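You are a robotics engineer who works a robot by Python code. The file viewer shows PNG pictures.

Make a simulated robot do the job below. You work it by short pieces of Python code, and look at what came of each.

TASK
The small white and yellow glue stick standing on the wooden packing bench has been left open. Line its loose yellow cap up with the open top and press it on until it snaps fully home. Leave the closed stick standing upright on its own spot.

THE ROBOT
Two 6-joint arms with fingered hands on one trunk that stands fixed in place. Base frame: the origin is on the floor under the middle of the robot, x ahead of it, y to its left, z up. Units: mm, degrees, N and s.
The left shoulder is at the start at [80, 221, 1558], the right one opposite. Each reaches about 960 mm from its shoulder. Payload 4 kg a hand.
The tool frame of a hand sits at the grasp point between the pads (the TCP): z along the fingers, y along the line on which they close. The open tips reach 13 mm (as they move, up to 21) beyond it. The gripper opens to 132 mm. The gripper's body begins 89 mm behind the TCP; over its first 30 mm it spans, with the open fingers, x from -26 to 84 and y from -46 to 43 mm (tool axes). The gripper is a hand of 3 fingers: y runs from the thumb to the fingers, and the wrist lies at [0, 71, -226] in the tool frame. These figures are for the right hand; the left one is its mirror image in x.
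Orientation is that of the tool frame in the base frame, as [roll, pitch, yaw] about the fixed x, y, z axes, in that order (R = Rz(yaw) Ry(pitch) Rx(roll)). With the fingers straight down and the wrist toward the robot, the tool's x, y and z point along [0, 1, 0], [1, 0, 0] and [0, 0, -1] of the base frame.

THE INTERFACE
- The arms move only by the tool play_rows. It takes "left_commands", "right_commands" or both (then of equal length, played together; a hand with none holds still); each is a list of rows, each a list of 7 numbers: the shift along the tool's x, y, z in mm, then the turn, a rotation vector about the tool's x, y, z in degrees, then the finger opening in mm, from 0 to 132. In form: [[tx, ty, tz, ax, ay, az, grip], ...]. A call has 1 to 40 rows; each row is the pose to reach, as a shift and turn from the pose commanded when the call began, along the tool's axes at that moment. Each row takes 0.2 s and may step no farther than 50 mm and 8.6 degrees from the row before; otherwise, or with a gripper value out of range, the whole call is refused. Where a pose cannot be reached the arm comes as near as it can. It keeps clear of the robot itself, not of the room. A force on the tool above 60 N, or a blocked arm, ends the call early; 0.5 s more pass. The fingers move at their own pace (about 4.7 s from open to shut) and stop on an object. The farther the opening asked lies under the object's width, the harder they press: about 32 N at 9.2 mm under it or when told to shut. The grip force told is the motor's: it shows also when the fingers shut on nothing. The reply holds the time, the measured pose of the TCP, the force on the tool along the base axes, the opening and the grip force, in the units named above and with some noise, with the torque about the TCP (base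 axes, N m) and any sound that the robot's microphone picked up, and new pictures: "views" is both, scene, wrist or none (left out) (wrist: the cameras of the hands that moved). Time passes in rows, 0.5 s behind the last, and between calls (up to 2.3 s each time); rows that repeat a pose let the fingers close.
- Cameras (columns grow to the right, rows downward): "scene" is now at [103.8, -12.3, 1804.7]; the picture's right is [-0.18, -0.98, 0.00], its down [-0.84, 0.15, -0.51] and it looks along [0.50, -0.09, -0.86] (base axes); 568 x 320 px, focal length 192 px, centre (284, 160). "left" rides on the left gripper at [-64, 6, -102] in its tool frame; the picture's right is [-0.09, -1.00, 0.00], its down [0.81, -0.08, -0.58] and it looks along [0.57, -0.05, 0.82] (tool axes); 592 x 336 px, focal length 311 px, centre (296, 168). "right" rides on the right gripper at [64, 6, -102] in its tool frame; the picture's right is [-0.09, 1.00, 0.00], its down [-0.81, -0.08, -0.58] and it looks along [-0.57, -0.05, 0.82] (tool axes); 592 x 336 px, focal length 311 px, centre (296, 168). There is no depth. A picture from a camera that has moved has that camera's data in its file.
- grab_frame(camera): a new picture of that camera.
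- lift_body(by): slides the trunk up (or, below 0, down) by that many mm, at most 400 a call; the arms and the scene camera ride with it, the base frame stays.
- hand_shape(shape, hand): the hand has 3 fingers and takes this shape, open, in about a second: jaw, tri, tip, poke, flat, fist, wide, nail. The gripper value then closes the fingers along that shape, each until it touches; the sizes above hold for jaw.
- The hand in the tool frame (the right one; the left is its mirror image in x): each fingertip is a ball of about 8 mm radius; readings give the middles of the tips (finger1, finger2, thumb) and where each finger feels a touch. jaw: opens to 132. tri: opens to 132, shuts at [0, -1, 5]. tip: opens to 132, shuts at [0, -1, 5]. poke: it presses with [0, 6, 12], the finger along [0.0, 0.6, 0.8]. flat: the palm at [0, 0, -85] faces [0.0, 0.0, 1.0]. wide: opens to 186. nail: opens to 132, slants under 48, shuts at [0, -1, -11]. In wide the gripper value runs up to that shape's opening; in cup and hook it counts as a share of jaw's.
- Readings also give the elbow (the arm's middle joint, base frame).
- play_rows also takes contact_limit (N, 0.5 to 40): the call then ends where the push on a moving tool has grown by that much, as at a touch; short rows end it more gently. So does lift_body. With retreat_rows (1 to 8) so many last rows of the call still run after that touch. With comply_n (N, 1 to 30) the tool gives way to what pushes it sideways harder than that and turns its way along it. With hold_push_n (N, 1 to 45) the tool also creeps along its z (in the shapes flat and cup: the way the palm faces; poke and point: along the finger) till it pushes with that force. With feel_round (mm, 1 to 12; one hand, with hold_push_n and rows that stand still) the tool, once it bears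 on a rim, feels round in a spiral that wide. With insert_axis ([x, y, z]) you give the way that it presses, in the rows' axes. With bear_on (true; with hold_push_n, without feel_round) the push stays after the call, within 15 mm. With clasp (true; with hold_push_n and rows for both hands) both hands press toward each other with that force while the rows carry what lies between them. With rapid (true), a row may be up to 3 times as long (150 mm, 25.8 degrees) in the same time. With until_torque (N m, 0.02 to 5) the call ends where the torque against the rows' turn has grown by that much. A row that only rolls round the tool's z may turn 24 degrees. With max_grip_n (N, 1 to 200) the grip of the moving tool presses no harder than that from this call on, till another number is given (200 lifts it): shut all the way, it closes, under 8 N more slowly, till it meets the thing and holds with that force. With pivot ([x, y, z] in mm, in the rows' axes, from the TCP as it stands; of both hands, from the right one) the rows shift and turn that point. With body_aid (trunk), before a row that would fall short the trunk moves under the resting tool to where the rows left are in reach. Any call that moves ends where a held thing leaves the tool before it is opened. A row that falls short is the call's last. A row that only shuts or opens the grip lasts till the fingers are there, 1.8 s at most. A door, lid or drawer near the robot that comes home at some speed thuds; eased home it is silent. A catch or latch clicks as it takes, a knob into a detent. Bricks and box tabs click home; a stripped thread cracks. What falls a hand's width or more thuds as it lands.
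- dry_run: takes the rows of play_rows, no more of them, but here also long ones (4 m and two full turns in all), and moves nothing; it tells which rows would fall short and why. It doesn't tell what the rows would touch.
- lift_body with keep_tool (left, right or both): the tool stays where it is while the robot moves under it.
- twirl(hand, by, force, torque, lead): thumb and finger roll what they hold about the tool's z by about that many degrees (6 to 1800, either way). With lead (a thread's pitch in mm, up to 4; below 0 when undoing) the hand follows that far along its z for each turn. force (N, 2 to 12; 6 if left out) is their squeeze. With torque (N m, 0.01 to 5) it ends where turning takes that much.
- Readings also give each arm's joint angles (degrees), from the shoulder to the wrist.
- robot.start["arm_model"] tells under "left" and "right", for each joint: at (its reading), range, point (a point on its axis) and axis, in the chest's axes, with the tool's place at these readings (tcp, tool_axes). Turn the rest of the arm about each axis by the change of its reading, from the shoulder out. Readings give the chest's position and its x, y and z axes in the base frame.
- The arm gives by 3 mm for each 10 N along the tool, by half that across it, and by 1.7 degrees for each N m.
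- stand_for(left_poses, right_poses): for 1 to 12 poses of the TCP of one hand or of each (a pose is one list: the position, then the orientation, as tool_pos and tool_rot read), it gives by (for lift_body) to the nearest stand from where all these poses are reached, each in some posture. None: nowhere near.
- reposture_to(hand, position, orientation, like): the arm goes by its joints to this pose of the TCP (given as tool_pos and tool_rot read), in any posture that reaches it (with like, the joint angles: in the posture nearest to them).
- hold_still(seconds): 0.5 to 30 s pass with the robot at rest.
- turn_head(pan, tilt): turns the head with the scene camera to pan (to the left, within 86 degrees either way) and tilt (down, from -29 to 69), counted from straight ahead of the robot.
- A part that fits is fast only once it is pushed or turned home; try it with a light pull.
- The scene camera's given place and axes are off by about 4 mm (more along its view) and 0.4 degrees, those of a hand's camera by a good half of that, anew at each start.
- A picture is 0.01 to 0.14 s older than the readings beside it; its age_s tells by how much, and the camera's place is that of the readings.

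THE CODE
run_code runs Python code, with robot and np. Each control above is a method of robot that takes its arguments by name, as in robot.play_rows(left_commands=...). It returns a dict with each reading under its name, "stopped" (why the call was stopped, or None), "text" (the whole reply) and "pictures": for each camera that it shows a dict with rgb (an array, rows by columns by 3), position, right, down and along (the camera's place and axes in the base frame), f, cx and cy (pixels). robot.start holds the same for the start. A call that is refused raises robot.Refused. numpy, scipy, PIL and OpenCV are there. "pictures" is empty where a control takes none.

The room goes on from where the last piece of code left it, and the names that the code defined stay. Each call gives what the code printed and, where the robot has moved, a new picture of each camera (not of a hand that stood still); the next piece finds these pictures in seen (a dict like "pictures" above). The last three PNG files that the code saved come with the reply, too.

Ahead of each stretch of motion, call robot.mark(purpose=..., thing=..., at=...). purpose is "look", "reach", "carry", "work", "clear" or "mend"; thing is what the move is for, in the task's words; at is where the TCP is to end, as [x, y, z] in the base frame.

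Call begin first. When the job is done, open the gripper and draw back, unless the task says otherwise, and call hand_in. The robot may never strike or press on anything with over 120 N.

Request:
begin()

```text
The code runs in /workdir/runs/start0.
clock: 0.0
left_tool_pos: [599.6, 221.5, 941.1]
left_tool_rot: [-179.9, -0.1, 90.0]
left_ft_force: [0.0, -0.4, 0.3]
left_wrist_torque: [-0.01, -0.01, -0.01]
left_grip_width: 131.9
left_grasp_force: 0.1
left_shape: jaw
left_fingertips: [[-12.1, 74.3, 5.2], [12.3, 73.4, 4.8], [-0.5, -75.0, 4.1]]
left_joint angles: [0.0, 38.9, 0.0, 37.0, 0.0, -115.7, 0.0]
left_elbow: [345.9, 222.9, 1288.1]
right_tool_pos: [600.7, -220.3, 942.3]
right_tool_rot: [-179.9, 0.0, 90.0]
right_ft_force: [0.4, -0.5, -0.4]
right_wrist_torque: [0.01, 0.02, 0.03]
right_grip_width: 131.9
right_grasp_force: 0.0
right_shape: jaw
right_fingertips: [[11.6, 73.8, 5.1], [-12.3, 73.8, 5.4], [-0.2, -75.0, 4.3]]
right_joint angles: [0.0, 38.8, 0.0, 37.3, 0.0, -115.9, 0.0]
right_elbow: [341.9, -221.4, 1289.1]
trunk travel left (down, up): [-811.0, 29.0]
chest position: [5.0, -0.5, 1558.7]
chest axes: [[1.0, 0.0, -0.0036], [0.0, 1.0, 0.0], [0.0036, 0.0, 1.0]]
head pan, tilt: [-10.4, 59.0]
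at 0 s; pictures: scene, right, left
```

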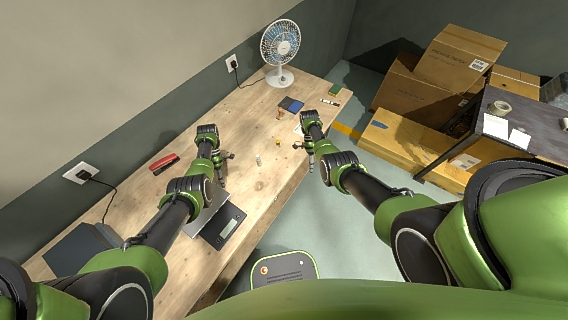

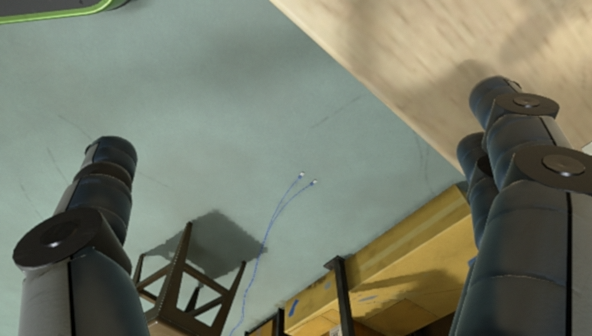

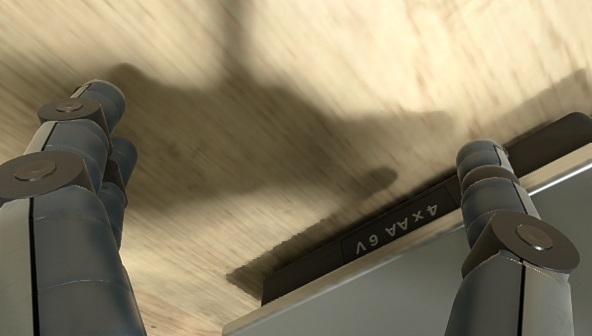

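```python
from PIL import Image
import cv2
s=robot.start
print(s.keys())
for k,p in s['pictures'].items():
    print(k,{a:(b if a!='rgb' else b.shape) for a,b in p.items()})
print(s['arm_model'])
p=s['pictures']['scene']
def zoom(p,box,sc,name):
    im=Image.fromarray(p['rgb'] if isinstance(p,dict) else p).crop(box)
    im=im.resize((int(im.width*sc),int(im.height*sc)),Image.BICUBIC); im.save(name)
zoom(p,(220,70,360,190),8,'z1.png')
zoom(p,(0,0,568,320),2.5,'z0.png')
```

```text
dict_keys(['stopped', 'text', 'clock', 'left_tool_pos', 'left_tool_rot', 'left_ft_force', 'left_wrist_torque', 'left_grip_width', 'left_grasp_force', 'left_shape', 'left_fingertips', 'left_joint angles', 'left_elbow', 'right_tool_pos', 'right_tool_rot', 'right_ft_force', 'right_wrist_torque', 'right_grip_width', 'right_grasp_force', 'right_shape', 'right_fingertips', 'right_joint angles', 'right_elbow', 'trunk travel left (down, up)', 'chest position', 'chest axes', 'head pan, tilt', 'pictures', 'arm_model'])
scene {'position': array([ 103.8,  -12.3, 1804.7]), 'right': array([-1.803e-01, -9.836e-01,  6.000e-04]), 'down': array([-0.8447,  0.1545, -0.5124]), 'along': array([ 0.5039, -0.0929, -0.8587]), 'f': 192.4, 'cx': 284.0, 'cy': 160.0, 'age_s': 0.036, 'rgb': (320, 568, 3)}
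right {'position': array([ 606. , -158. , 1043.7]), 'right': array([ 0.9956, -0.0938, -0.0019]), 'down': array([-0.0756, -0.8142,  0.5757]), 'along': array([-0.0555, -0.573 , -0.8177]), 'f': 311.3, 'cx': 296.0, 'cy': 168.0, 'age_s': 0.04, 'rgb': (336, 592, 3)}
left {'position': array([ 607.5,  156.5, 1044.2]), 'right': array([-0.9958, -0.0919,  0.0023]), 'down': array([-0.0738,  0.8138,  0.5764]), 'along': array([-0.0548,  0.5739, -0.8171]), 'f': 311.3, 'cx': 296.0, 'cy': 168.0, 'age_s': 0.036, 'rgb': (336, 592, 3)}
{'left': {'at': [0.0, 38.85, 0.0, 37.01, -0.01, -115.73, 0.0], 'range': [[-107.0, 107.0], [-66.0, 124.0], [0.0, 0.0], [2.0, 147.0], [-164.0, 164.0], [-115.0, 115.0], [-172.0, 172.0]], 'point': [[74.0, 220.8, 104.0], [74.4, 220.8, 0.4], [145.3, 220.8, -86.9], [340.2, 220.8, -266.9], [437.2, 220.8, -330.0], [663.0, 220.8, -386.0], [618.3, 220.8, -439.9]], 'axis': [[-0.0036, 0.0, 1.0], [-0.0001, -1.0, 0.0], [0.0, 0.0, 0.0], [-0.0001, -1.0, 0.0], [-0.9706, 0.0, 0.2407], [-0.0001, -1.0, -0.0002], [0.6383, -0.0003, 0.7698]], 'slides': [False, False, False, False, False, False, False], 'tcp': [593.6, 220.9, -612.0], 'tool_axes': [[0.0001, 1.0, 0.0003], [1.0, -0.0001, 0.0059], [0.0059, 0.0003, -1.0]]}, 'right': {'at': [0.0, 38.76, 0.0, 37.32, -0.01, -115.95, 0.0], 'range': [[-107.0, 107.0], [-66.0, 124.0], [0.0, 0.0], [2.0, 147.0], [-164.0, 164.0], [-115.0, 115.0], [-172.0, 172.0]], 'point': [[74.0, -220.8, 104.0], [74.4, -220.8, 0.4], [145.1, -220.8, -87.1], [339.7, -220.8, -267.3], [437.0, -220.8, -330.1], [663.0, -220.9, -385.3], [618.3, -220.9, -439.1]], 'axis': [[0.0036, 0.0, -1.0], [0.0, -1.0, 0.0], [0.0, 0.0, 0.0], [0.0, -1.0, 0.0], [0.9715, 0.0, -0.2371], [0.0, -1.0, 0.0001], [-0.6382, -0.0001, -0.7698]], 'slides': [False, False, False, False, False, False, False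], 'tcp': [593.6, -220.9, -611.3], 'tool_axes': [[0.0, 1.0, -0.0001], [1.0, 0.0, 0.0059], [0.0059, -0.0001, -1.0]]}}
at 0 s; pictures: z1.png, z0.png
```

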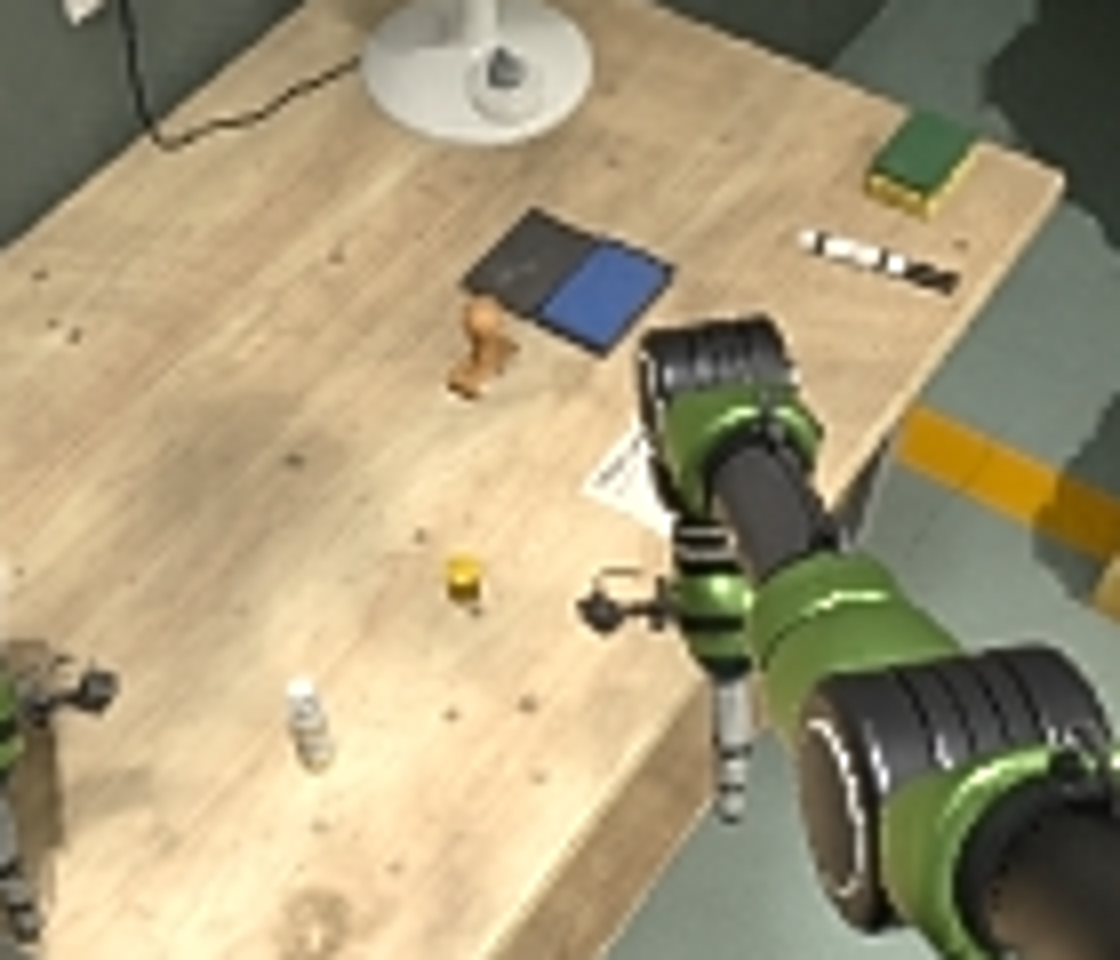

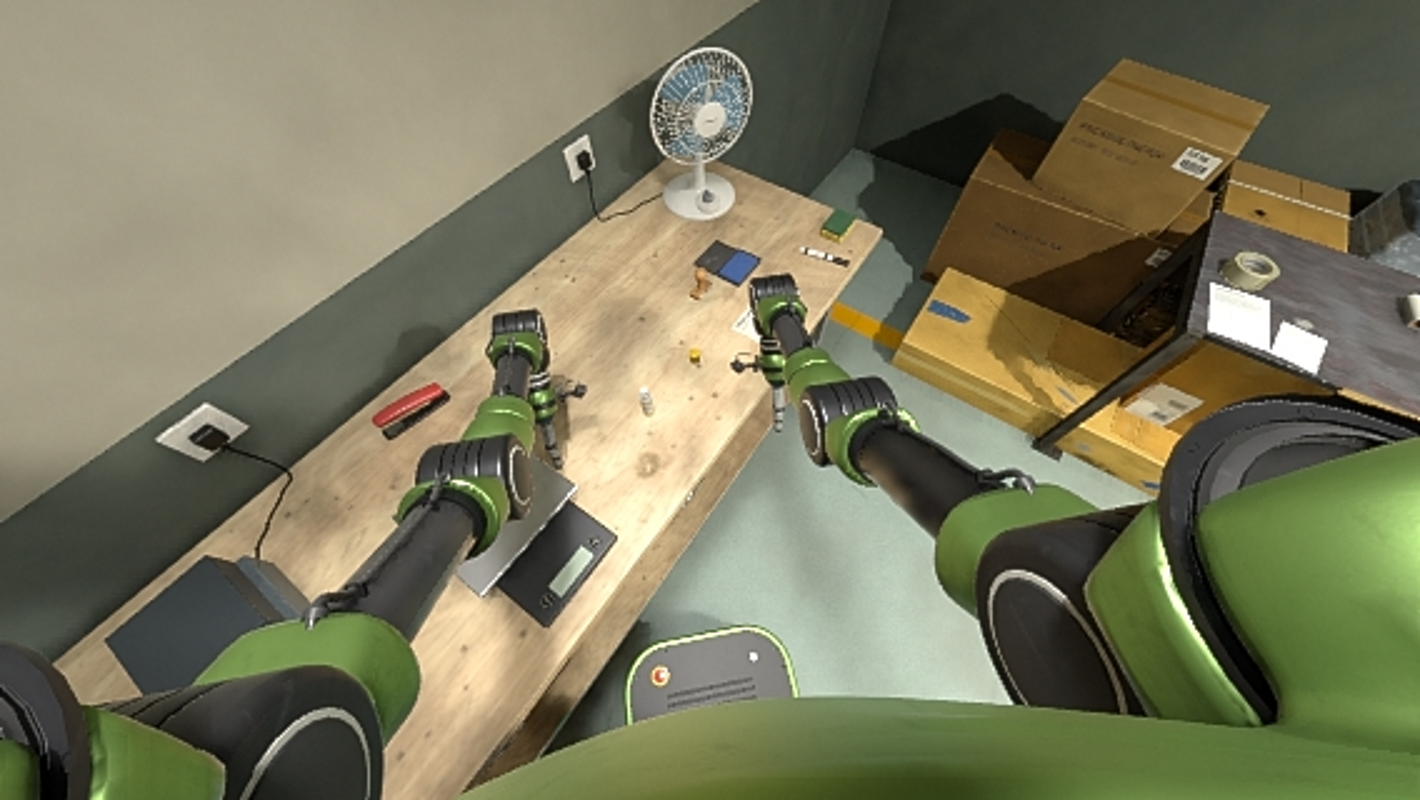

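```python
from scipy.spatial.transform import Rotation as Rot
def avg(cam,n=8):
    ps=[robot.grab_frame(camera=cam)['pictures'][cam] for i in range(n)]
    q=dict(ps[-1]); q['rgb']=np.mean([x['rgb'].astype(float) for x in ps],0).round().astype(np.uint8)
    for k in ['position','right','down','along']: q[k]=np.mean([x[k] for x in ps],0)
    return q
def ray(p,u,v):
    d=p['along']+p['right']*(u-p['cx'])/p['f']+p['down']*(v-p['cy'])/p['f']
    return d/np.linalg.norm(d)
def onz(p,u,v,z):
    d=ray(p,u,v); return p['position']+d*(z-p['position'][2])/d[2]
def proj(p,X):
    d=np.array(X,float)-p['position']; a=d@p['along']
    return np.array([p['cx']+p['f']*(d@p['right'])/a,p['cy']+p['f']*(d@p['down'])/a])
r=robot.grab_frame(camera='scene'); print(r.keys(), r['text'])
S0=avg('scene'); R0=avg('right',3); L0=avg('left',3)
zoom(S0,(245,130,295,175),20,'z1.png')
zoom(S0,(190,140,330,300),6,'z2.png')
# edge
def plane(p,a,b):
    n=np.cross(ray(p,*a),ray(p,*b)); n/=np.linalg.norm(n); return n,n@p['position']
for z in [750,800,850,880,900]:
    print(z,[onz(S0,*uv,z).round() for uv in [(220+490/8,70+945/8),(220+700/8,70+675/8),(220+1060/8,70+175/8)]],[onz(R0,*uv,z).round() for uv in [(270,0),(460,170)]])
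```

```text
dict_keys(['stopped', 'text', 'taken', 'pictures']) taken
750 [array([536., -76., 750.]), array([ 737., -284.,  750.]), array([1255., -788.,  750.])] [array([ 581., -191.,  750.]), array([ 775., -384.,  750.])]
800 [array([516., -73., 800.]), array([ 707., -271.,  800.]), array([1200., -751.,  800.])] [array([ 585., -185.,  800.]), array([ 746., -346.,  800.])]
850 [array([495., -70., 850.]), array([ 677., -258.,  850.]), array([1146., -714.,  850.])] [array([ 589., -180.,  850.]), array([ 717., -307.,  850.])]
880 [array([483., -68., 880.]), array([ 659., -251.,  880.]), array([1113., -692.,  880.])] [array([ 592., -176.,  880.]), array([ 700., -284.,  880.])]
900 [array([475., -67., 900.]), array([ 647., -246.,  900.]), array([1091., -677.,  900.])] [array([ 594., -174.,  900.]), array([ 689., -269.,  900.])]
at 0 s; pictures: z1.png, z2.png
```

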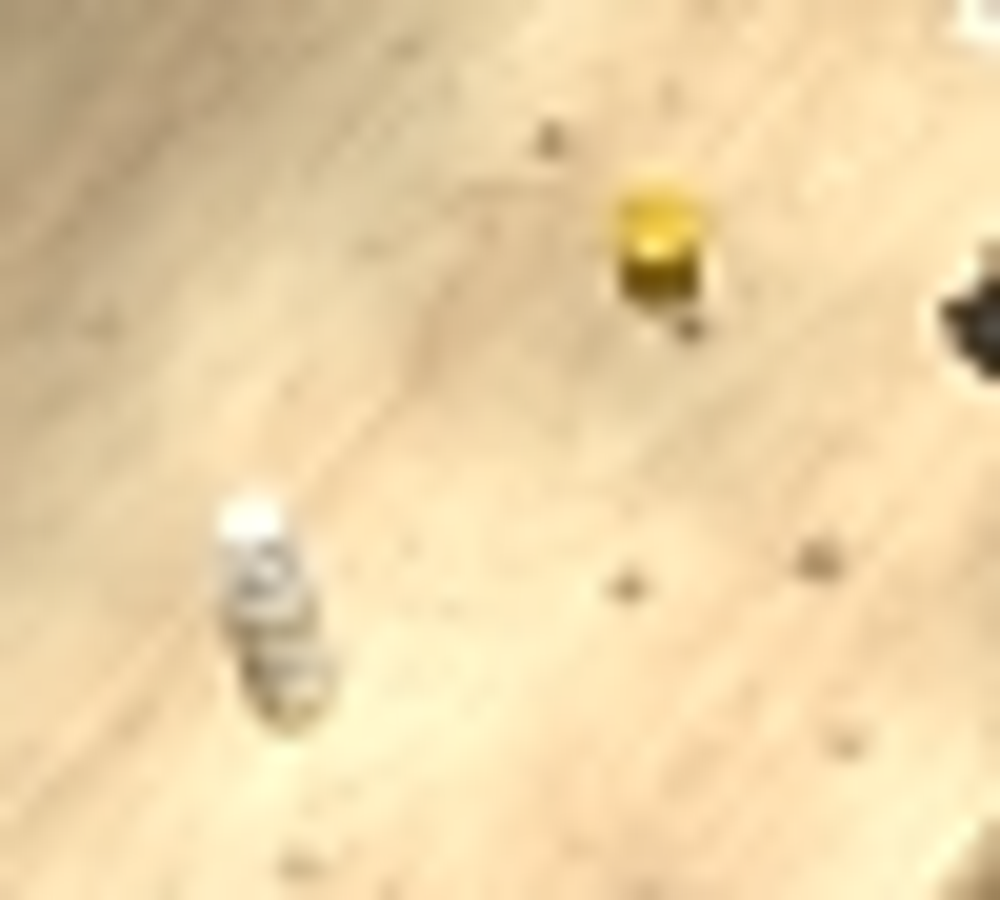

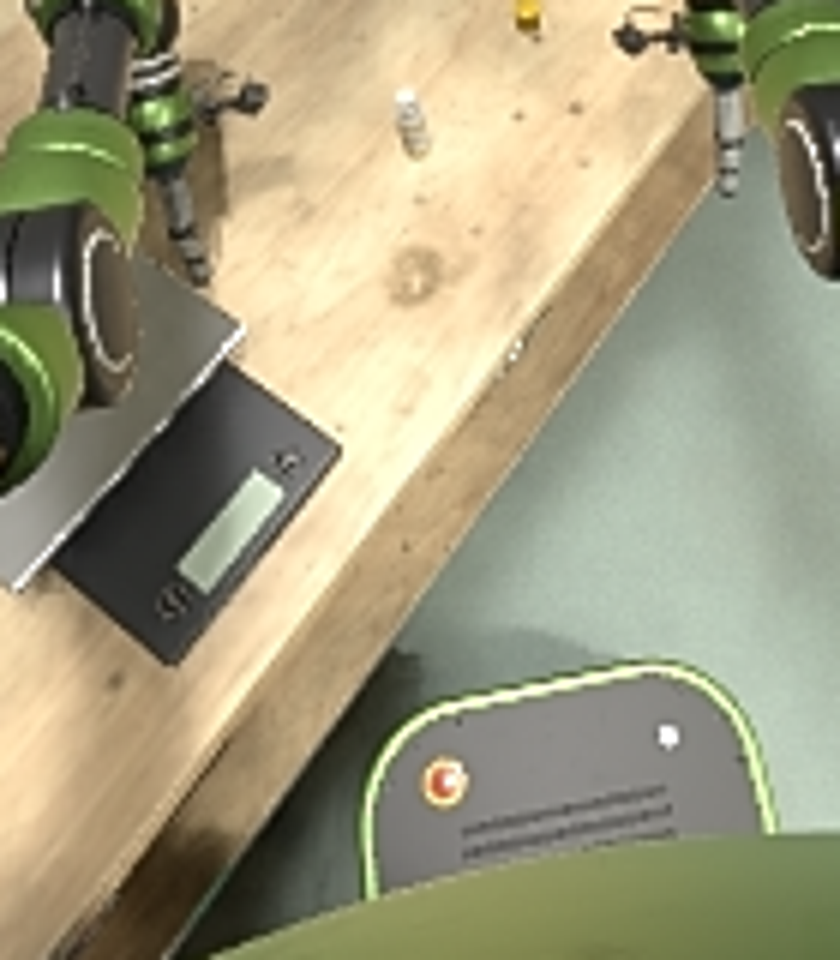

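```python
ZT=872
print('stick base',onz(S0,245+288/20,130+690/20,ZT))
for h in [70,80,90,100]: print(' top',h,onz(S0,245+250/20,130+518/20,ZT+h))
print('cap base',onz(S0,245+660/20,130+272/20,ZT))
for h in [20,25,30]: print(' top',h,onz(S0,245+657/20,130+222/20,ZT+h))
from scipy.optimize import least_squares
AM=robot.start['arm_model']
chestP=np.array(s['chest position']); chestA=np.array(s['chest axes']).T
def fk(hand,q,cp=None):
    m=AM[hand]; P=np.array(m['tcp']); R=np.array(m['tool_axes']).T
    for i in range(6,-1,-1):
        a=np.array(m['axis'][i]); 
        if np.linalg.norm(a)<.5: continue
        Q=Rot.from_rotvec(a/np.linalg.norm(a)*np.radians(q[i]-m['at'][i])).as_matrix()
        o=np.array(m['point'][i]); P=o+Q@(P-o); R=Q@R
    return (chestP if cp is None else cp)+chestA@P, chestA@R
def RM(rpy): return Rot.from_euler('xyz',rpy,degrees=True).as_matrix()
def ik(hand,P,R,q0,cp=None):
    def f(x):
        q=np.insert(x,2,0); p,r=fk(hand,q,cp)
        return np.r_[p-P,300*Rot.from_matrix(r@R.T).as_rotvec()]
    o=least_squares(f,np.delete(q0,2)); return np.insert(o.x,2,0),np.linalg.norm(o.fun)
for name,P in [('cap',[778,-100,892]),('capup',[778,-100,1000]),('stick',[645,28,960]),('stickup',[645,28,1010])]:
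    q=np.array(AM['right']['at'])
    for yaw in [90,70,50,30,10,-10,-30]:
        q,e=ik('right',np.array(P),RM([180,0,yaw]),q); print(name,yaw,q.round(),round(e,1))
for i in range(3):
    p=robot.grab_frame(camera='right')['pictures']['right']; print(p['position'],p['along'])
```

```text
stick base [647.07424912  26.76986943 872.        ]
 top 70 [660.10089956  27.6700873  942.        ]
 top 80 [653.65252933  27.20677343 952.        ]
 top 90 [647.2041591   26.74345957 962.        ]
 top 100 [640.75578887  26.2801457  972.        ]
cap base [769.2717276  -98.57982883 872.        ]
 top 20 [772.91585471 -98.82584775 892.        ]
 top 25 [769.25026988 -98.35183741 897.        ]
 top 30 [765.58468505 -97.87782707 902.        ]
cap 90 [ -9.  53.   0.  12.   6. -90.   8.] 140.3
cap 70 [ -7.  53.   0.  12.  17. -87.  23.] 135.4
cap 50 [ -6.  52.   0.  12.  27. -81.  37.] 126.1
cap 30 [ -5.  52.   0.  12.  36. -73.  51.] 113.3
cap 10 [ -5.  51.   0.  12.  43. -64.  64.] 98.3
cap -10 [ -5.  50.   0.  12.  48. -53.  78.] 82.6
cap -30 [ -6.  50.   0.  12.  49. -41.  93.] 68.2
capup 90 [  -9.   60.    0.   12.    6. -101.    9.] 99.9
capup 70 [ -7.  60.   0.  12.  18. -97.  26.] 94.6
capup 50 [ -6.  60.   0.  12.  28. -92.  42.] 84.3
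capup 30 [ -5.  59.   0.  12.  35. -83.  56.] 70.2
capup 10 [ -4.  58.   0.  12.  41. -73.  71.] 53.6
capup -10 [ -5.  58.   0.  12.  44. -62.  86.] 36.2
capup -30 [ -5.  57.   0.  12.  42. -50. 103.] 20.0
stick 90 [ -21.   55.    0.   12.   14. -100.   20.] 45.9
stick 70 [-20.  55.   0.  12.  24. -95.  36.] 37.4
stick 50 [-18.  54.   0.  12.  33. -87.  50.] 24.7
stick 30 [-17.  53.   0.  12.  40. -78.  64.] 8.9
stick 10 [-17.  62.   0.  -7.  48. -59.  70.] 0.0
stick -10 [-18.  67.   0. -21.  59. -42.  74.] 0.0
stick -30 [-20.  70.   0. -29.  72. -26.  77.] 0.0
stickup 90 [ -21.   59.    0.   12.   14. -105.   21.] 27.6
stickup 70 [ -20.   58.    0.   12.   25. -100.   37.] 18.8
stickup 50 [-18.  58.   0.  12.  33. -93.  53.] 5.6
stickup 30 [-17.  47.   0.  34.  39. -91.  74.] 0.0
stickup 10 [-17.  39.   0.  48.  40. -83.  94.] 0.0
stickup -10 [-18.  34.   0.  57.  36. -73. 113.] 0.0
stickup -30 [-20.  30.   0.  64.  28. -64. 134.] 0.0
[ 606.  -158.  1043.7] [-0.0555 -0.573  -0.8177]
[ 606.  -158.  1043.7] [-0.0555 -0.573  -0.8177]
[ 606.  -158.  1043.7] [-0.0555 -0.573  -0.8177]
at 0 s; pictures: none, as the robot has not moved
```

```python
print('back edge',[onz(S0,*uv,ZT).round() for uv in [(220,70+250/8),(220+305/8,70),(58/2.5,660/2.5)]])
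print('stamp',onz(S0,220+482/8,70+370/8,ZT),'scale',[onz(S0,190+u/6,140+v/6,z).round() for u,v,z in [(243,325,915),(15,590,915),(343,450,880)]])
for d in [150,200,250,300]:
    cp=chestP-[0,0,d]
    for yaw in [90,60,30,0,-30]:
        out=[]
        for name,P in [('cap',[769,-98,892]),('capup',[769,-98,1020]),('stick',[647,27,960]),('stickup',[647,27,1020])]:
            q0=np.array([-10,40,0,50,30,-90,(90-yaw)*1.1])
            q,e=ik('right',np.array(P),RM([180,0,yaw]),q0,cp); out.append(f"{name} {np.delete(q,2).round().astype(int)} {e:.0f}")
        print(d,yaw,' | '.join(out))
for yaw in [30,0,-30]:
    print(robot.stand_for(right_poses=[[769,-98,890,180,0,yaw],[769,-98,1020,180,0,yaw],[647,27,950,180,0,yaw],[647,27,1020,180,0,yaw]])['text'])
```

```text
back edge [array([1195.,  236.,  872.]), array([1495.,  -62.,  872.]), array([ 343., 1074.,  872.])]
stamp [ 982.83318118 -149.10276628  872.        ] scale [array([482., 183., 915.]), array([309., 353., 915.]), array([377., 116., 880.])]
150 90 cap [  -9   63   12    6 -105    9] 81 | capup [  -9   72   12    7 -118   11] 52 | stick [ -21   64   17   15 -118   24] 0 | stickup [ -21   59   37   18 -132   29] 0
150 60 cap [ -7  63  12  23 -99  35] 71 | capup [  -7   72   12   25 -111   40] 41 | stick [ -19   53   40   33 -117   57] 0 | stickup [ -19   53   49   36 -125   64] 0
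150 30 cap [ -5  62  12  36 -88  59] 50 | capup [ -5  72  12  36 -99  66] 19 | stick [ -17   44   56   41 -106   87] 0 | stickup [ -17   46   63   43 -112   93] 0
150 0 cap [ -4  61  12  42 -72  81] 24 | capup [ -4  62  32  40 -90  95] 0 | stick [-17  37  69  38 -91 113] 0 | stickup [-17  39  75  38 -98 118] 0
150 -30 cap [ -5  56  21  38 -58 110] 0 | capup [ -5  51  52  32 -79 126] 0 | stick [-19  32  78  25 -78 141] 0 | stickup [-19  34  83  25 -86 145] 0
200 90 cap [  -9   67   12    6 -110   10] 68 | capup [  -9   76   12    7 -122   11] 45 | stick [ -21   59   35   18 -131   29] 0 | stickup [ -21   60   44   21 -139   33] 0
200 60 cap [  -7   66   12   24 -104   37] 57 | capup [  -7   76   12   25 -115   42] 34 | stick [ -19   53   48   36 -124   63] 0 | stickup [ -19   55   54   39 -130   69] 0
200 30 cap [ -5  66  12  36 -92  61] 36 | capup [  -5   75   12   37 -102   68] 12 | stick [ -17   45   62   42 -111   92] 0 | stickup [ -17   48   67   45 -117   97] 0
200 0 cap [ -4  65  12  41 -76  84] 9 | capup [ -4  62  39  40 -96 101] 0 | stick [-17  39  74  38 -97 117] 0 | stickup [ -17   42   78   39 -103  122] 0
200 -30 cap [ -5  51  40  34 -69 119] 0 | capup [ -5  53  57  32 -85 130] 0 | stick [-19  34  82  25 -84 144] 0 | stickup [-19  38  86  25 -91 147] 0
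250 90 cap [  -9   70   12    7 -115   10] 57 | capup [  -9   80   12    8 -126   12] 41 | stick [ -21   60   42   20 -138   32] 0 | stickup [ -21   62   47   24 -145   37] 0
250 60 cap [  -7   70   12   24 -109   39] 46 | capup [  -7   80   12   26 -119   44] 30 | stick [ -19   54   53   39 -129   68] 0 | stickup [ -19   57   57   43 -135   74] 0
250 30 cap [ -5  69  12  36 -96  64] 25 | capup [  -5   79   12   37 -106   71] 7 | stick [ -17   48   66   44 -116   96] 0 | stickup [ -17   52   69   47 -121  102] 0
250 0 cap [ -4  63  23  40 -85  91] 0 | capup [  -4   64   43   41 -101  105] 0 | stick [ -17   42   77   39 -102  121] 0 | stickup [ -17   46   80   40 -107  126] 0
250 -30 cap [ -5  51  49  33 -76 124] 0 | capup [ -5  56  60  32 -90 133] 0 | stick [-19  37  86  25 -90 147] 0 | stickup [-19  42  88  25 -97 150] 0
300 90 cap [  -9   74   12    7 -120   11] 49 | capup [  -9   84   12    8 -130   12] 39 | stick [ -21   62   47   23 -144   36] 0 | stickup [ -21   66   49   27 -149   41] 0
300 60 cap [  -7   74   12   25 -113   41] 38 | capup [  -7   83   12   28 -123   46] 28 | stick [ -19   57   56   42 -134   73] 0 | stickup [ -19   61   58   46 -138   79] 0
300 30 cap [  -5   73   12   36 -100   67] 16 | capup [  -5   83   12   38 -109   73] 5 | stick [ -17   51   69   46 -120  101] 0 | stickup [ -17   56   70   49 -124  107] 0
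300 0 cap [ -4  61  36  40 -93  98] 0 | capup [  -4   67   45   41 -104  108] 0 | stick [ -17   45   80   40 -106  125] 0 | stickup [ -17   50   81   41 -111  130] 0
300 -30 cap [ -5  52  55  32 -82 128] 0 | capup [ -5  60  61  32 -94 135] 0 | stick [-19  41  88  25 -96 149] 0 | stickup [ -19   46   89   25 -102  152] 0
by: None
by: None
by: -300.0
at 0 s; pictures: scene
```

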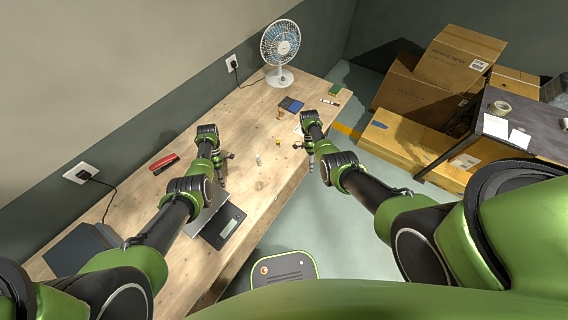

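```python
CMD={'right':[np.array([600.3,-221.,941.8]),RM([180,0,90])],'left':[np.array([600.3,221.,941.3]),RM([180,0,90])]}
def ease(n,a=0.25):
    t=np.arange(1,n+1)/n; v=1/(1-a)
    return np.where(t<a,v*t*t/(2*a),np.where(t>1-a,1-v*(1-t)**2/(2*a),v*(t-a/2)))
def line(hand,P,R,n,start=None):
    P0,R0=start or CMD[hand]; rv=Rot.from_matrix(R0.T@R).as_rotvec()
    return [(P0+(np.array(P,float)-P0)*u,R0@Rot.from_rotvec(rv*u).as_matrix()) for u in ease(n)]
def rows(hand,poses,g):
    P0,R0=CMD[hand]; g=np.broadcast_to(g,len(poses))
    return [[*map(float,R0.T@(P-P0)),*map(float,Rot.from_matrix(R0.T@R).as_rotvec(degrees=True)),float(gi)] for (P,R),gi in zip(poses,g)]
RG=RM([180,0,-30])
for th in [25,30,35,40]:
    RL=Rot.from_euler('y',-th,degrees=True).as_matrix()@RM([180,0,90])
    for PL in [[640,250,1020],[700,270,1020]]:
        print(th,PL,[ (np.delete(q,2).round(),round(e)) for q,e in [ik('left',np.array(PL),RL,np.array([0,30,0,70,0,-100,0.]),chestP-[0,0,d]) for d in [0,250]]])
pr=line('right',[705,-115,1010],RG,20)
q=np.array(AM['right']['at'])
for P,R in pr[::2]+[pr[-1]]:
    q,e=ik('right',P,R,q); print(P.round(),q.round(),round(e))
print(ik('right',P,R,q,chestP-[0,0,250]))
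print(robot.dry_run(right_commands=rows('right',pr,70))['text'])
```

```text
25 [640, 250, 1020] [(array([   3.,   24.,   76.,   -1., -115.,   -3.]), 0), (array([   3.,   38.,   97.,   -2., -150.,   -5.]), 0)]
25 [700, 270, 1020] [(array([   5.,   35.,   58.,   -1., -108.,   -5.]), 0), (array([   5.,   46.,   81.,   -2., -142.,   -6.]), 0)]
30 [640, 250, 1020] [(array([   3.,   21.,   81.,   -1., -111.,   -4.]), 0), (array([   3.,   36.,  101.,   -1., -147.,   -4.]), 0)]
30 [700, 270, 1020] [(array([   5.,   31.,   64.,   -1., -105.,   -5.]), 0), (array([   5.,   43.,   87.,   -1., -140.,   -6.]), 0)]
35 [640, 250, 1020] [(array([   3.,   17.,   85.,   -0., -107.,   -4.]), 0), (array([   3.,   33.,  106.,   -1., -144.,   -4.]), 0)]
35 [700, 270, 1020] [(array([   5.,   28.,   69.,   -0., -102.,   -5.]), 0), (array([   5.,   40.,   92.,   -1., -137.,   -6.]), 0)]
40 [640, 250, 1020] [(array([   4.,   14.,   88.,    0., -102.,   -4.]), 0), (array([   4.,   30.,  110.,    0., -140.,   -4.]), 0)]
40 [700, 270, 1020] [(array([  5.,  24.,  73.,   0., -97.,  -5.]), 0), (array([   5.,   37.,   96.,    0., -133.,   -5.]), 0)]
[ 601. -220.  942.] [  -0.   41.    0.   32.    1. -114.    1.] 0
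[ 607. -215.  946.] [   0.   43.    0.   30.    5. -113.    7.] 0
[ 618. -203.  953.] [   1.   45.    0.   28.   13. -110.   20.] 0
[ 632. -189.  962.] [   1.   45.    0.   29.   23. -107.   35.] 0
[ 646. -175.  971.] [   1.   44.    0.   33.   31. -102.   51.] 0
[ 660. -161.  980.] [  0.  41.   0.  39.  37. -96.  66.] 0
[ 674. -147.  990.] [ -0.  39.   0.  44.  40. -89.  82.] 0
[ 688. -133.  999.] [ -2.  37.   0.  49.  40. -80.  97.] 0
[ 699. -121. 1006.] [ -3.  36.   0.  52.  37. -72. 110.] 0
[ 704. -116. 1010.] [ -4.  36.   0.  53.  35. -69. 116.] 0
[ 705. -115. 1010.] [ -4.  36.   0.  54.  35. -68. 117.] 0
(array([ -4.3753637 ,  44.73002414,   0.        ,  80.55544703,
        32.42825492, -98.41576761, 137.07232442]), np.float64(1.1580375534890908e-10))
every row is in reach
right fingertips at the last pose, as now bent (base frame): [[677.0, -185.0, 1007.0], [656.0, -173.0, 1007.0], [741.0, -50.0, 1008.0]]
at 0 s; pictures: scene
```

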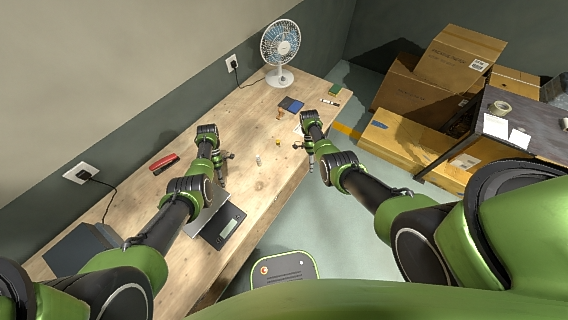

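```python
def cam_of(hand,P,R):
    sx=1 if hand=='right' else -1
    return dict(position=np.array(P)+R@np.array([64*sx,6,-102.]),right=R@np.array([-0.093,0.9956*sx,0]),down=R@np.array([-0.814*sx,-0.075,-0.576]),along=R@np.array([-0.573*sx,-0.055,0.8175]),f=311.3,cx=296,cy=168)
res=[]
for x in [660,690,720]:
  for y in [200,230]:
    for z in [1010,1040]:
      for yaw in [215,225,235]:
        for tilt in [0,15,25]:
            R=Rot.from_euler('x',-tilt,degrees=True).as_matrix()@RM([180,0,yaw]); P=np.array([x,y,z],float)
            q0,e0=ik('left',P,R,np.array([0,36,0,54,35,-68,117.]))
            q1,e1=ik('left',P,R,q0,chestP-[0,0,250])
            c=cam_of('left',P,R); uv=proj(c,[647,27,990]); uv2=proj(c,[647,27,872])
            if e0<1 and e1<1 and q0[3]>35 and abs(q1[5])<110 and abs(q1[6])<165 and uv[1]<320 and abs(uv[0]-296)<130:
                print(x,y,z,yaw,tilt,q0.round(),q1.round(),uv.round(),uv2.round(),np.linalg.norm(c['position']-[647,27,962]).round())
```

```text
5.0
660 200 1040 235 15 [  8.  24.   0.  76.  42. -71. 137.] [  8.  37.   0.  97.  39. -98. 160.] [369. 230.] [340. 140.] 304.0
660 200 1040 235 25 [ 12.  25.   0.  71.  53. -71. 134.] [ 12.  36.   0.  95.  49. -94. 162.] [356. 197.] [324. 106.] 308.0
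660 230 1010 225 15 [ 12.  26.   0.  66.  49. -74. 120.] [ 12.  36.   0.  92.  47. -99. 147.] [426. 260.] [379. 163.] 312.0
660 230 1010 225 25 [ 16.  28.   0.  59.  59. -75. 116.] [ 16.  36.   0.  89.  57. -96. 148.] [406. 223.] [358. 131.] 319.0
660 230 1010 235 15 [ 12.  24.   0.  69.  44. -69. 131.] [ 12.  35.   0.  95.  41. -96. 155.] [389. 272.] [355. 173.] 316.0
660 230 1010 235 25 [ 15.  26.   0.  63.  55. -70. 127.] [ 15.  35.   0.  92.  51. -93. 157.] [375. 235.] [340. 139.] 322.0
660 230 1040 215 25 [ 16.  30.   0.  61.  62. -83. 111.] [  16.   39.    0.   88.   63. -100.  143.] [418. 181.] [363. 103.] 328.0
660 230 1040 225 15 [ 12.  26.   0.  71.  48. -77. 124.] [  12.   39.    0.   94.   47. -101.  150.] [411. 230.] [370. 145.] 326.0
660 230 1040 225 25 [ 16.  28.   0.  65.  58. -78. 121.] [ 16.  38.   0.  91.  57. -98. 151.] [392. 196.] [348. 113.] 332.0
660 230 1040 235 0 [  5.  23.   0.  79.  26. -72. 138.] [   5.   39.    0.   98.   25. -103.  153.] [400. 302.] [372. 208.] 318.0
660 230 1040 235 15 [ 12.  24.   0.  74.  43. -72. 134.] [ 12.  38.   0.  96.  41. -99. 158.] [379. 242.] [349. 154.] 329.0
660 230 1040 235 25 [ 15.  26.   0.  69.  54. -73. 131.] [ 15.  37.   0.  93.  51. -95. 160.] [365. 207.] [333. 120.] 334.0
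690 200 1010 215 15 [  9.  33.   0.  54.  52. -74. 110.] [  9.  41.   0.  84.  50. -98. 138.] [414. 254.] [363. 156.] 290.0
690 200 1010 215 25 [ 13.  36.   0.  45.  63. -75. 104.] [ 13.  40.   0.  81.  60. -95. 139.] [395. 222.] [340. 130.] 297.0
690 200 1010 225 15 [  9.  31.   0.  58.  49. -69. 120.] [  9.  40.   0.  86.  45. -95. 147.] [380. 265.] [342. 165.] 293.0
690 200 1010 225 25 [ 12.  33.   0.  51.  60. -70. 115.] [ 12.  39.   0.  84.  55. -92. 148.] [365. 232.] [323. 135.] 299.0
690 200 1010 235 15 [  8.  29.   0.  62.  44. -64. 132.] [  8.  39.   0.  89.  39. -92. 156.] [346. 272.] [321. 170.] 295.0
690 200 1010 235 25 [ 11.  31.   0.  56.  56. -65. 127.] [ 11.  38.   0.  86.  49. -89. 157.] [336. 239.] [306. 138.] 301.0
690 200 1040 215 15 [  9.  33.   0.  60.  51. -77. 114.] [   9.   43.    0.   85.   50. -100.  141.] [398. 223.] [354. 139.] 306.0
690 200 1040 215 25 [ 13.  35.   0.  53.  62. -78. 110.] [ 13.  42.   0.  82.  60. -97. 142.] [378. 194.] [329. 112.] 310.0
690 200 1040 225 0 [  3.  29.   0.  69.  30. -72. 129.] [   3.   43.    0.   90.   29. -102.  146.] [391. 286.] [365. 193.] 298.0
690 200 1040 225 15 [  9.  31.   0.  64.  47. -72. 125.] [  9.  42.   0.  88.  45. -97. 150.] [368. 234.] [336. 146.] 308.0
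690 200 1040 225 25 [ 12.  32.   0.  58.  58. -73. 120.] [ 12.  41.   0.  85.  55. -94. 151.] [353. 203.] [315. 116.] 312.0
690 200 1040 235 0 [  2.  28.   0.  72.  25. -68. 140.] [  2.  42.   0.  92.  23. -99. 154.] [354. 294.] [338. 201.] 301.0
690 200 1040 235 15 [  8.  29.   0.  67.  42. -68. 135.] [  8.  41.   0.  90.  39. -95. 158.] [338. 241.] [316. 151.] 310.0
690 200 1040 235 25 [ 11.  30.   0.  62.  54. -68. 131.] [ 11.  40.   0.  88.  49. -92. 160.] [327. 209.] [300. 118.] 314.0
690 230 1010 215 25 [ 15.  38.   0.  42.  63. -77. 101.] [ 15.  41.   0.  79.  61. -96. 137.] [410. 225.] [355. 138.] 323.0
690 230 1010 225 15 [ 12.  32.   0.  56.  49. -71. 118.] [ 12.  40.   0.  85.  46. -96. 145.] [395. 274.] [356. 177.] 319.0
690 230 1010 225 25 [ 15.  35.   0.  48.  61. -72. 112.] [ 15.  40.   0.  82.  56. -93. 146.] [378. 237.] [336. 146.] 326.0
690 230 1010 235 15 [ 11.  30.   0.  60.  45. -66. 129.] [ 11.  39.   0.  88.  40. -93. 154.] [358. 282.] [332. 183.] 321.0
690 230 1010 235 25 [ 14.  32.   0.  53.  56. -67. 124.] [ 14.  39.   0.  85.  50. -90. 155.] [346. 245.] [317. 150.] 328.0
690 230 1040 215 15 [ 12.  34.   0.  58.  52. -79. 112.] [  12.   44.    0.   83.   52. -101.  139.] [416. 232.] [370. 149.] 330.0
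690 230 1040 215 25 [ 15.  36.   0.  50.  62. -80. 107.] [ 15.  43.   0.  80.  62. -98. 140.] [394. 200.] [344. 121.] 335.0
690 230 1040 225 0 [  6.  30.   0.  69.  31. -73. 127.] [   6.   44.    0.   89.   31. -103.  144.] [408. 302.] [379. 208.] 321.0
690 230 1040 225 15 [ 12.  32.   0.  62.  48. -74. 122.] [ 12.  43.   0.  86.  46. -98. 147.] [383. 244.] [349. 159.] 333.0
690 230 1040 225 25 [ 15.  34.   0.  55.  59. -75. 118.] [ 15.  42.   0.  83.  56. -95. 149.] [366. 211.] [328. 127.] 338.0
690 230 1040 235 0 [  5.  28.   0.  71.  26. -69. 137.] [   5.   42.    0.   91.   25. -100.  152.] [367. 311.] [349. 217.] 324.0
690 230 1040 235 15 [ 11.  30.   0.  66.  43. -70. 133.] [ 11.  42.   0.  89.  40. -96. 156.] [350. 252.] [327. 165.] 335.0
690 230 1040 235 25 [ 14.  31.   0.  60.  55. -70. 129.] [ 14.  41.   0.  86.  50. -93. 158.] [338. 218.] [311. 131.] 339.0
720 200 1010 215 15 [  9.  41.   0.  41.  53. -70. 105.] [  9.  45.   0.  75.  49. -95. 136.] [385. 271.] [343. 174.] 301.0
720 200 1010 225 15 [  8.  38.   0.  46.  50. -65. 117.] [  8.  44.   0.  78.  44. -92. 145.] [350. 279.] [321. 179.] 303.0
720 200 1010 225 25 [ 12.  41.   0.  36.  62. -67. 109.] [ 12.  43.   0.  75.  54. -89. 145.] [338. 247.] [302. 150.] 309.0
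720 200 1010 235 15 [  8.  35.   0.  51.  45. -61. 128.] [  8.  43.   0.  81.  38. -89. 154.] [315. 283.] [297. 180.] 304.0
720 200 1010 235 25 [ 11.  38.   0.  43.  58. -62. 122.] [ 11.  42.   0.  78.  48. -86. 155.] [307. 250.] [283. 150.] 309.0
720 200 1040 215 0 [  4.  37.   0.  56.  35. -73. 117.] [   4.   49.    0.   79.   34. -101.  136.] [398. 291.] [370. 198.] 306.0
720 200 1040 215 15 [  9.  39.   0.  49.  52. -74. 111.] [  9.  48.   0.  76.  50. -97. 138.] [372. 241.] [336. 156.] 316.0
720 200 1040 215 25 [ 12.  42.   0.  39.  63. -75. 104.] [ 12.  47.   0.  74.  60. -94. 138.] [354. 212.] [311. 130.] 320.0
720 200 1040 225 0 [  3.  35.   0.  60.  31. -69. 127.] [  3.  47.   0.  82.  29. -98. 144.] [360. 300.] [343. 206.] 308.0
720 200 1040 225 15 [  8.  37.   0.  54.  48. -69. 121.] [  8.  46.   0.  79.  44. -94. 147.] [341. 248.] [315. 160.] 318.0
720 200 1040 225 25 [ 12.  39.   0.  46.  60. -70. 116.] [ 12.  45.   0.  77.  54. -91. 148.] [327. 218.] [295. 131.] 322.0
720 200 1040 235 0 [  2.  34.   0.  62.  25. -65. 138.] [  2.  46.   0.  84.  23. -96. 152.] [322. 304.] [315. 210.] 309.0
720 200 1040 235 15 [  8.  35.   0.  58.  43. -65. 133.] [  8.  45.   0.  82.  38. -92. 156.] [310. 252.] [294. 161.] 318.0
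720 200 1040 235 25 [ 11.  36.   0.  51.  55. -65. 128.] [ 11.  44.   0.  80.  48. -89. 157.] [300. 220.] [278. 130.] 322.0
720 230 1010 215 15 [ 12.  43.   0.  37.  54. -71. 102.] [ 12.  46.   0.  73.  50. -96. 134.] [404. 277.] [360. 183.] 326.0
720 230 1010 225 15 [ 11.  39.   0.  44.  51. -67. 114.] [ 11.  45.   0.  77.  46. -93. 142.] [366. 286.] [335. 190.] 328.0
720 230 1010 235 15 [ 10.  37.   0.  49.  46. -62. 125.] [ 10.  43.   0.  80.  40. -90. 152.] [329. 292.] [309. 193.] 330.0
720 230 1010 235 25 [ 14.  40.   0.  40.  59. -63. 119.] [ 14.  43.   0.  77.  50. -88. 152.] [319. 255.] [295. 161.] 336.0
720 230 1040 215 0 [  6.  38.   0.  55.  36. -74. 114.] [   6.   49.    0.   78.   35. -102.  134.] [420. 304.] [388. 210.] 327.0
720 230 1040 215 15 [ 12.  41.   0.  46.  52. -75. 108.] [ 12.  48.   0.  75.  51. -98. 136.] [391. 248.] [352. 165.] 339.0
720 230 1040 225 0 [  6.  36.   0.  59.  32. -70. 125.] [  6.  47.   0.  81.  30. -99. 142.] [378. 314.] [357. 220.] 330.0
720 230 1040 225 15 [ 11.  38.   0.  52.  49. -71. 119.] [ 11.  47.   0.  78.  46. -95. 145.] [357. 257.] [329. 171.] 342.0
720 230 1040 225 25 [ 14.  41.   0.  43.  60. -72. 113.] [ 14.  46.   0.  75.  56. -92. 146.] [342. 224.] [309. 141.] 346.0
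720 230 1040 235 15 [ 10.  36.   0.  56.  44. -66. 130.] [ 10.  46.   0.  81.  40. -93. 154.] [323. 262.] [306. 174.] 343.0
720 230 1040 235 25 [ 14.  38.   0.  48.  56. -67. 125.] [ 14.  45.   0.  78.  50. -90. 155.] [312. 228.] [290. 141.] 347.0
at 0 s; pictures: none, as the robot has not moved
```

```python
RL=Rot.from_euler('x',-15,degrees=True).as_matrix()@RM([180,0,225])
n=22
pr=line('right',[715,-112,1010],RG,n); pl=line('left',[690,200,1030],RL,n)
gr=np.linspace(128,62,n)
d=robot.dry_run(right_commands=rows('right',pr,gr),left_commands=rows('left',pl,132)); print(d['text'])
def show(r,hands=('right',)):
    print('stopped',r['stopped'],'clock',r['clock'])
    for h in hands:
        for k in ['tool_pos','tool_rot','ft_force','wrist_torque','grip_width','grasp_force','fingertips','joint angles']: print(' ',h,k,r.get(h+'_'+k))
if d['text'].startswith('every row is in reach'):
    robot.mark(purpose='reach',thing='yellow cap',at=[769,-98,893])
    r=robot.play_rows(right_commands=rows('right',pr,gr),left_commands=rows('left',pl,132),views='both')
    CMD['right']=list(pr[-1]); CMD['left']=list(pl[-1]); print(r['text']); A1=r
```

```text
every row is in reach
left fingertips at the last pose, as now bent (base frame): [[644.0, 257.0, 1011.0], [627.0, 241.0, 1016.0], [741.0, 148.0, 1042.0]]
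right fingertips at the last pose, as now bent (base frame): [[687.0, -182.0, 1007.0], [666.0, -170.0, 1007.0], [751.0, -47.0, 1008.0]]
clock: 5.7
left_tool_pos: [689.0, 200.9, 1032.1]
left_tool_rot: [-169.4, -10.6, -135.8]
left_ft_force: [0.0, -0.1, 0.6]
left_wrist_torque: [0.0, -0.01, -0.02]
left_grip_width: 131.9
left_grasp_force: 0.0
left_shape: jaw
left_fingertips: [[-12.1, 74.3, 5.2], [12.3, 73.4, 4.8], [-0.5, -75.0, 4.1]]
left_joint angles: [8.7, 29.3, 0.0, 65.3, 47.1, -72.2, 124.6]
left_elbow: [294.8, 254.1, 1249.5]
right_tool_pos: [712.6, -112.3, 1011.5]
right_tool_rot: [179.9, 0.0, -29.8]
right_ft_force: [0.1, 0.1, -0.5]
right_wrist_torque: [0.01, 0.02, 0.02]
right_grip_width: 62.0
right_grasp_force: 0.0
right_shape: jaw
right_fingertips: [[12.1, 38.8, 4.3], [-12.2, 39.4, 4.8], [-0.4, -40.1, 3.5]]
right_joint angles: [-4.6, 36.5, 0.0, 53.2, 34.6, -68.4, 117.5]
right_elbow: [333.6, -200.0, 1278.1]
left joints allow a turn about the tool's z of: [70.0, -40.0]
right joints allow a turn about the tool's z of: [40.0, -40.0]
trunk travel left (down, up): [-811.0, 29.0]
chest position: [4.8, 0.0, 1558.7]
chest axes: [[1.0, 0.0, -0.0035], [0.0, 1.0, -0.0003], [0.0035, 0.0003, 1.0]]
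head pan, tilt: [-10.4, 59.0]
at 6 s; pictures: scene, right, left
```

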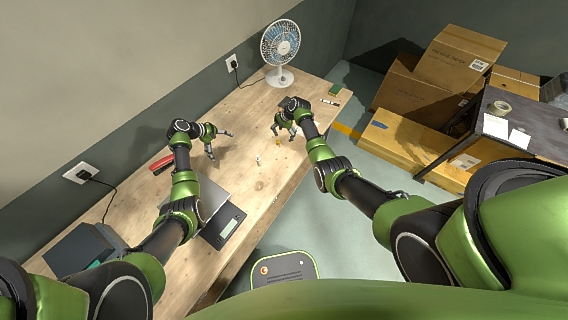

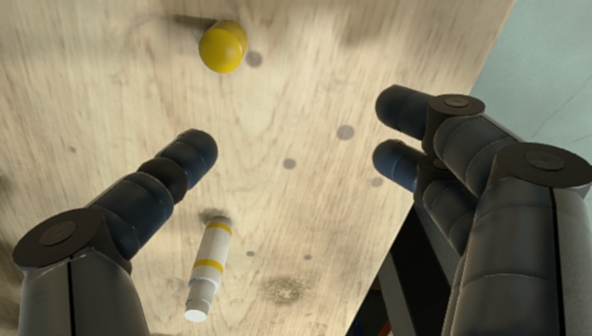

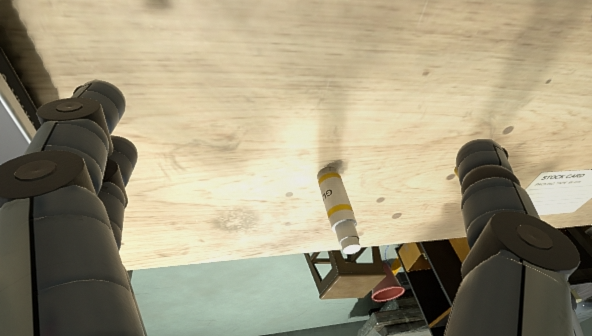

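```python
R1=avg('right'); L1=avg('left')
r=robot.lift_body(by=-250,keep_tool='both'); print(r['text']); A2=r
R2=avg('right'); L2=avg('left'); S2=avg('scene')
for p in (R1,R2,L1,L2): print(p['position'],p['along'],p['right'])
zoom(R2,(165,200,255,330),8,'z1.png'); zoom(L2,(295,145,385,275),8,'z2.png'); zoom(R2,(170,0,280,100),8,'z3.png')
```

```text
clock: 9.7
left_tool_pos: [689.0, 200.7, 1032.6]
left_tool_rot: [-169.4, -10.6, -135.8]
left_ft_force: [0.0, 0.2, -0.5]
left_wrist_torque: [0.0, -0.02, 0.01]
left_grip_width: 131.9
left_grasp_force: 0.1
left_shape: jaw
left_fingertips: [[-12.1, 74.3, 5.2], [12.3, 73.4, 4.8], [-0.5, -75.0, 4.1]]
left_joint angles: [8.7, 40.7, 0.0, 89.1, 44.7, -97.1, 149.8]
left_elbow: [351.5, 260.7, 1052.7]
right_tool_pos: [713.3, -112.1, 1012.7]
right_tool_rot: [179.9, 0.0, -29.8]
right_ft_force: [-0.6, 0.0, 0.0]
right_wrist_torque: [-0.02, -0.01, -0.03]
right_grip_width: 62.0
right_grasp_force: 0.0
right_shape: jaw
right_fingertips: [[12.1, 38.8, 4.3], [-12.2, 39.4, 4.8], [-0.4, -40.1, 3.5]]
right_joint angles: [-4.6, 45.6, 0.0, 79.6, 32.3, -98.2, 137.0]
right_elbow: [372.9, -193.7, 1075.6]
trunk travel left (down, up): [-561.0, 279.0]
chest position: [5.1, 1.7, 1309.4]
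chest axes: [[1.0, 0.0, -0.004], [0.0, 1.0, -0.0004], [0.004, 0.0004, 1.0]]
head pan, tilt: [-10.4, 59.0]
[ 764.9 -149.3 1112.1] [-0.4732  0.3291 -0.8172] [-0.5764 -0.8172  0.0046]
[ 765.2 -149.5 1115.2] [-0.4717  0.3318 -0.817 ] [-0.5776 -0.8164  0.002 ]
[ 729.5  273.1 1117.7] [-0.3639 -0.6412 -0.6755] [ 0.7728 -0.6127  0.1653]
[ 729.6  272.9 1118.2] [-0.3644 -0.6412 -0.6753] [ 0.7728 -0.6128  0.1649]
at 10 s; pictures: scene, z1.png, z2.png, z3.png
```

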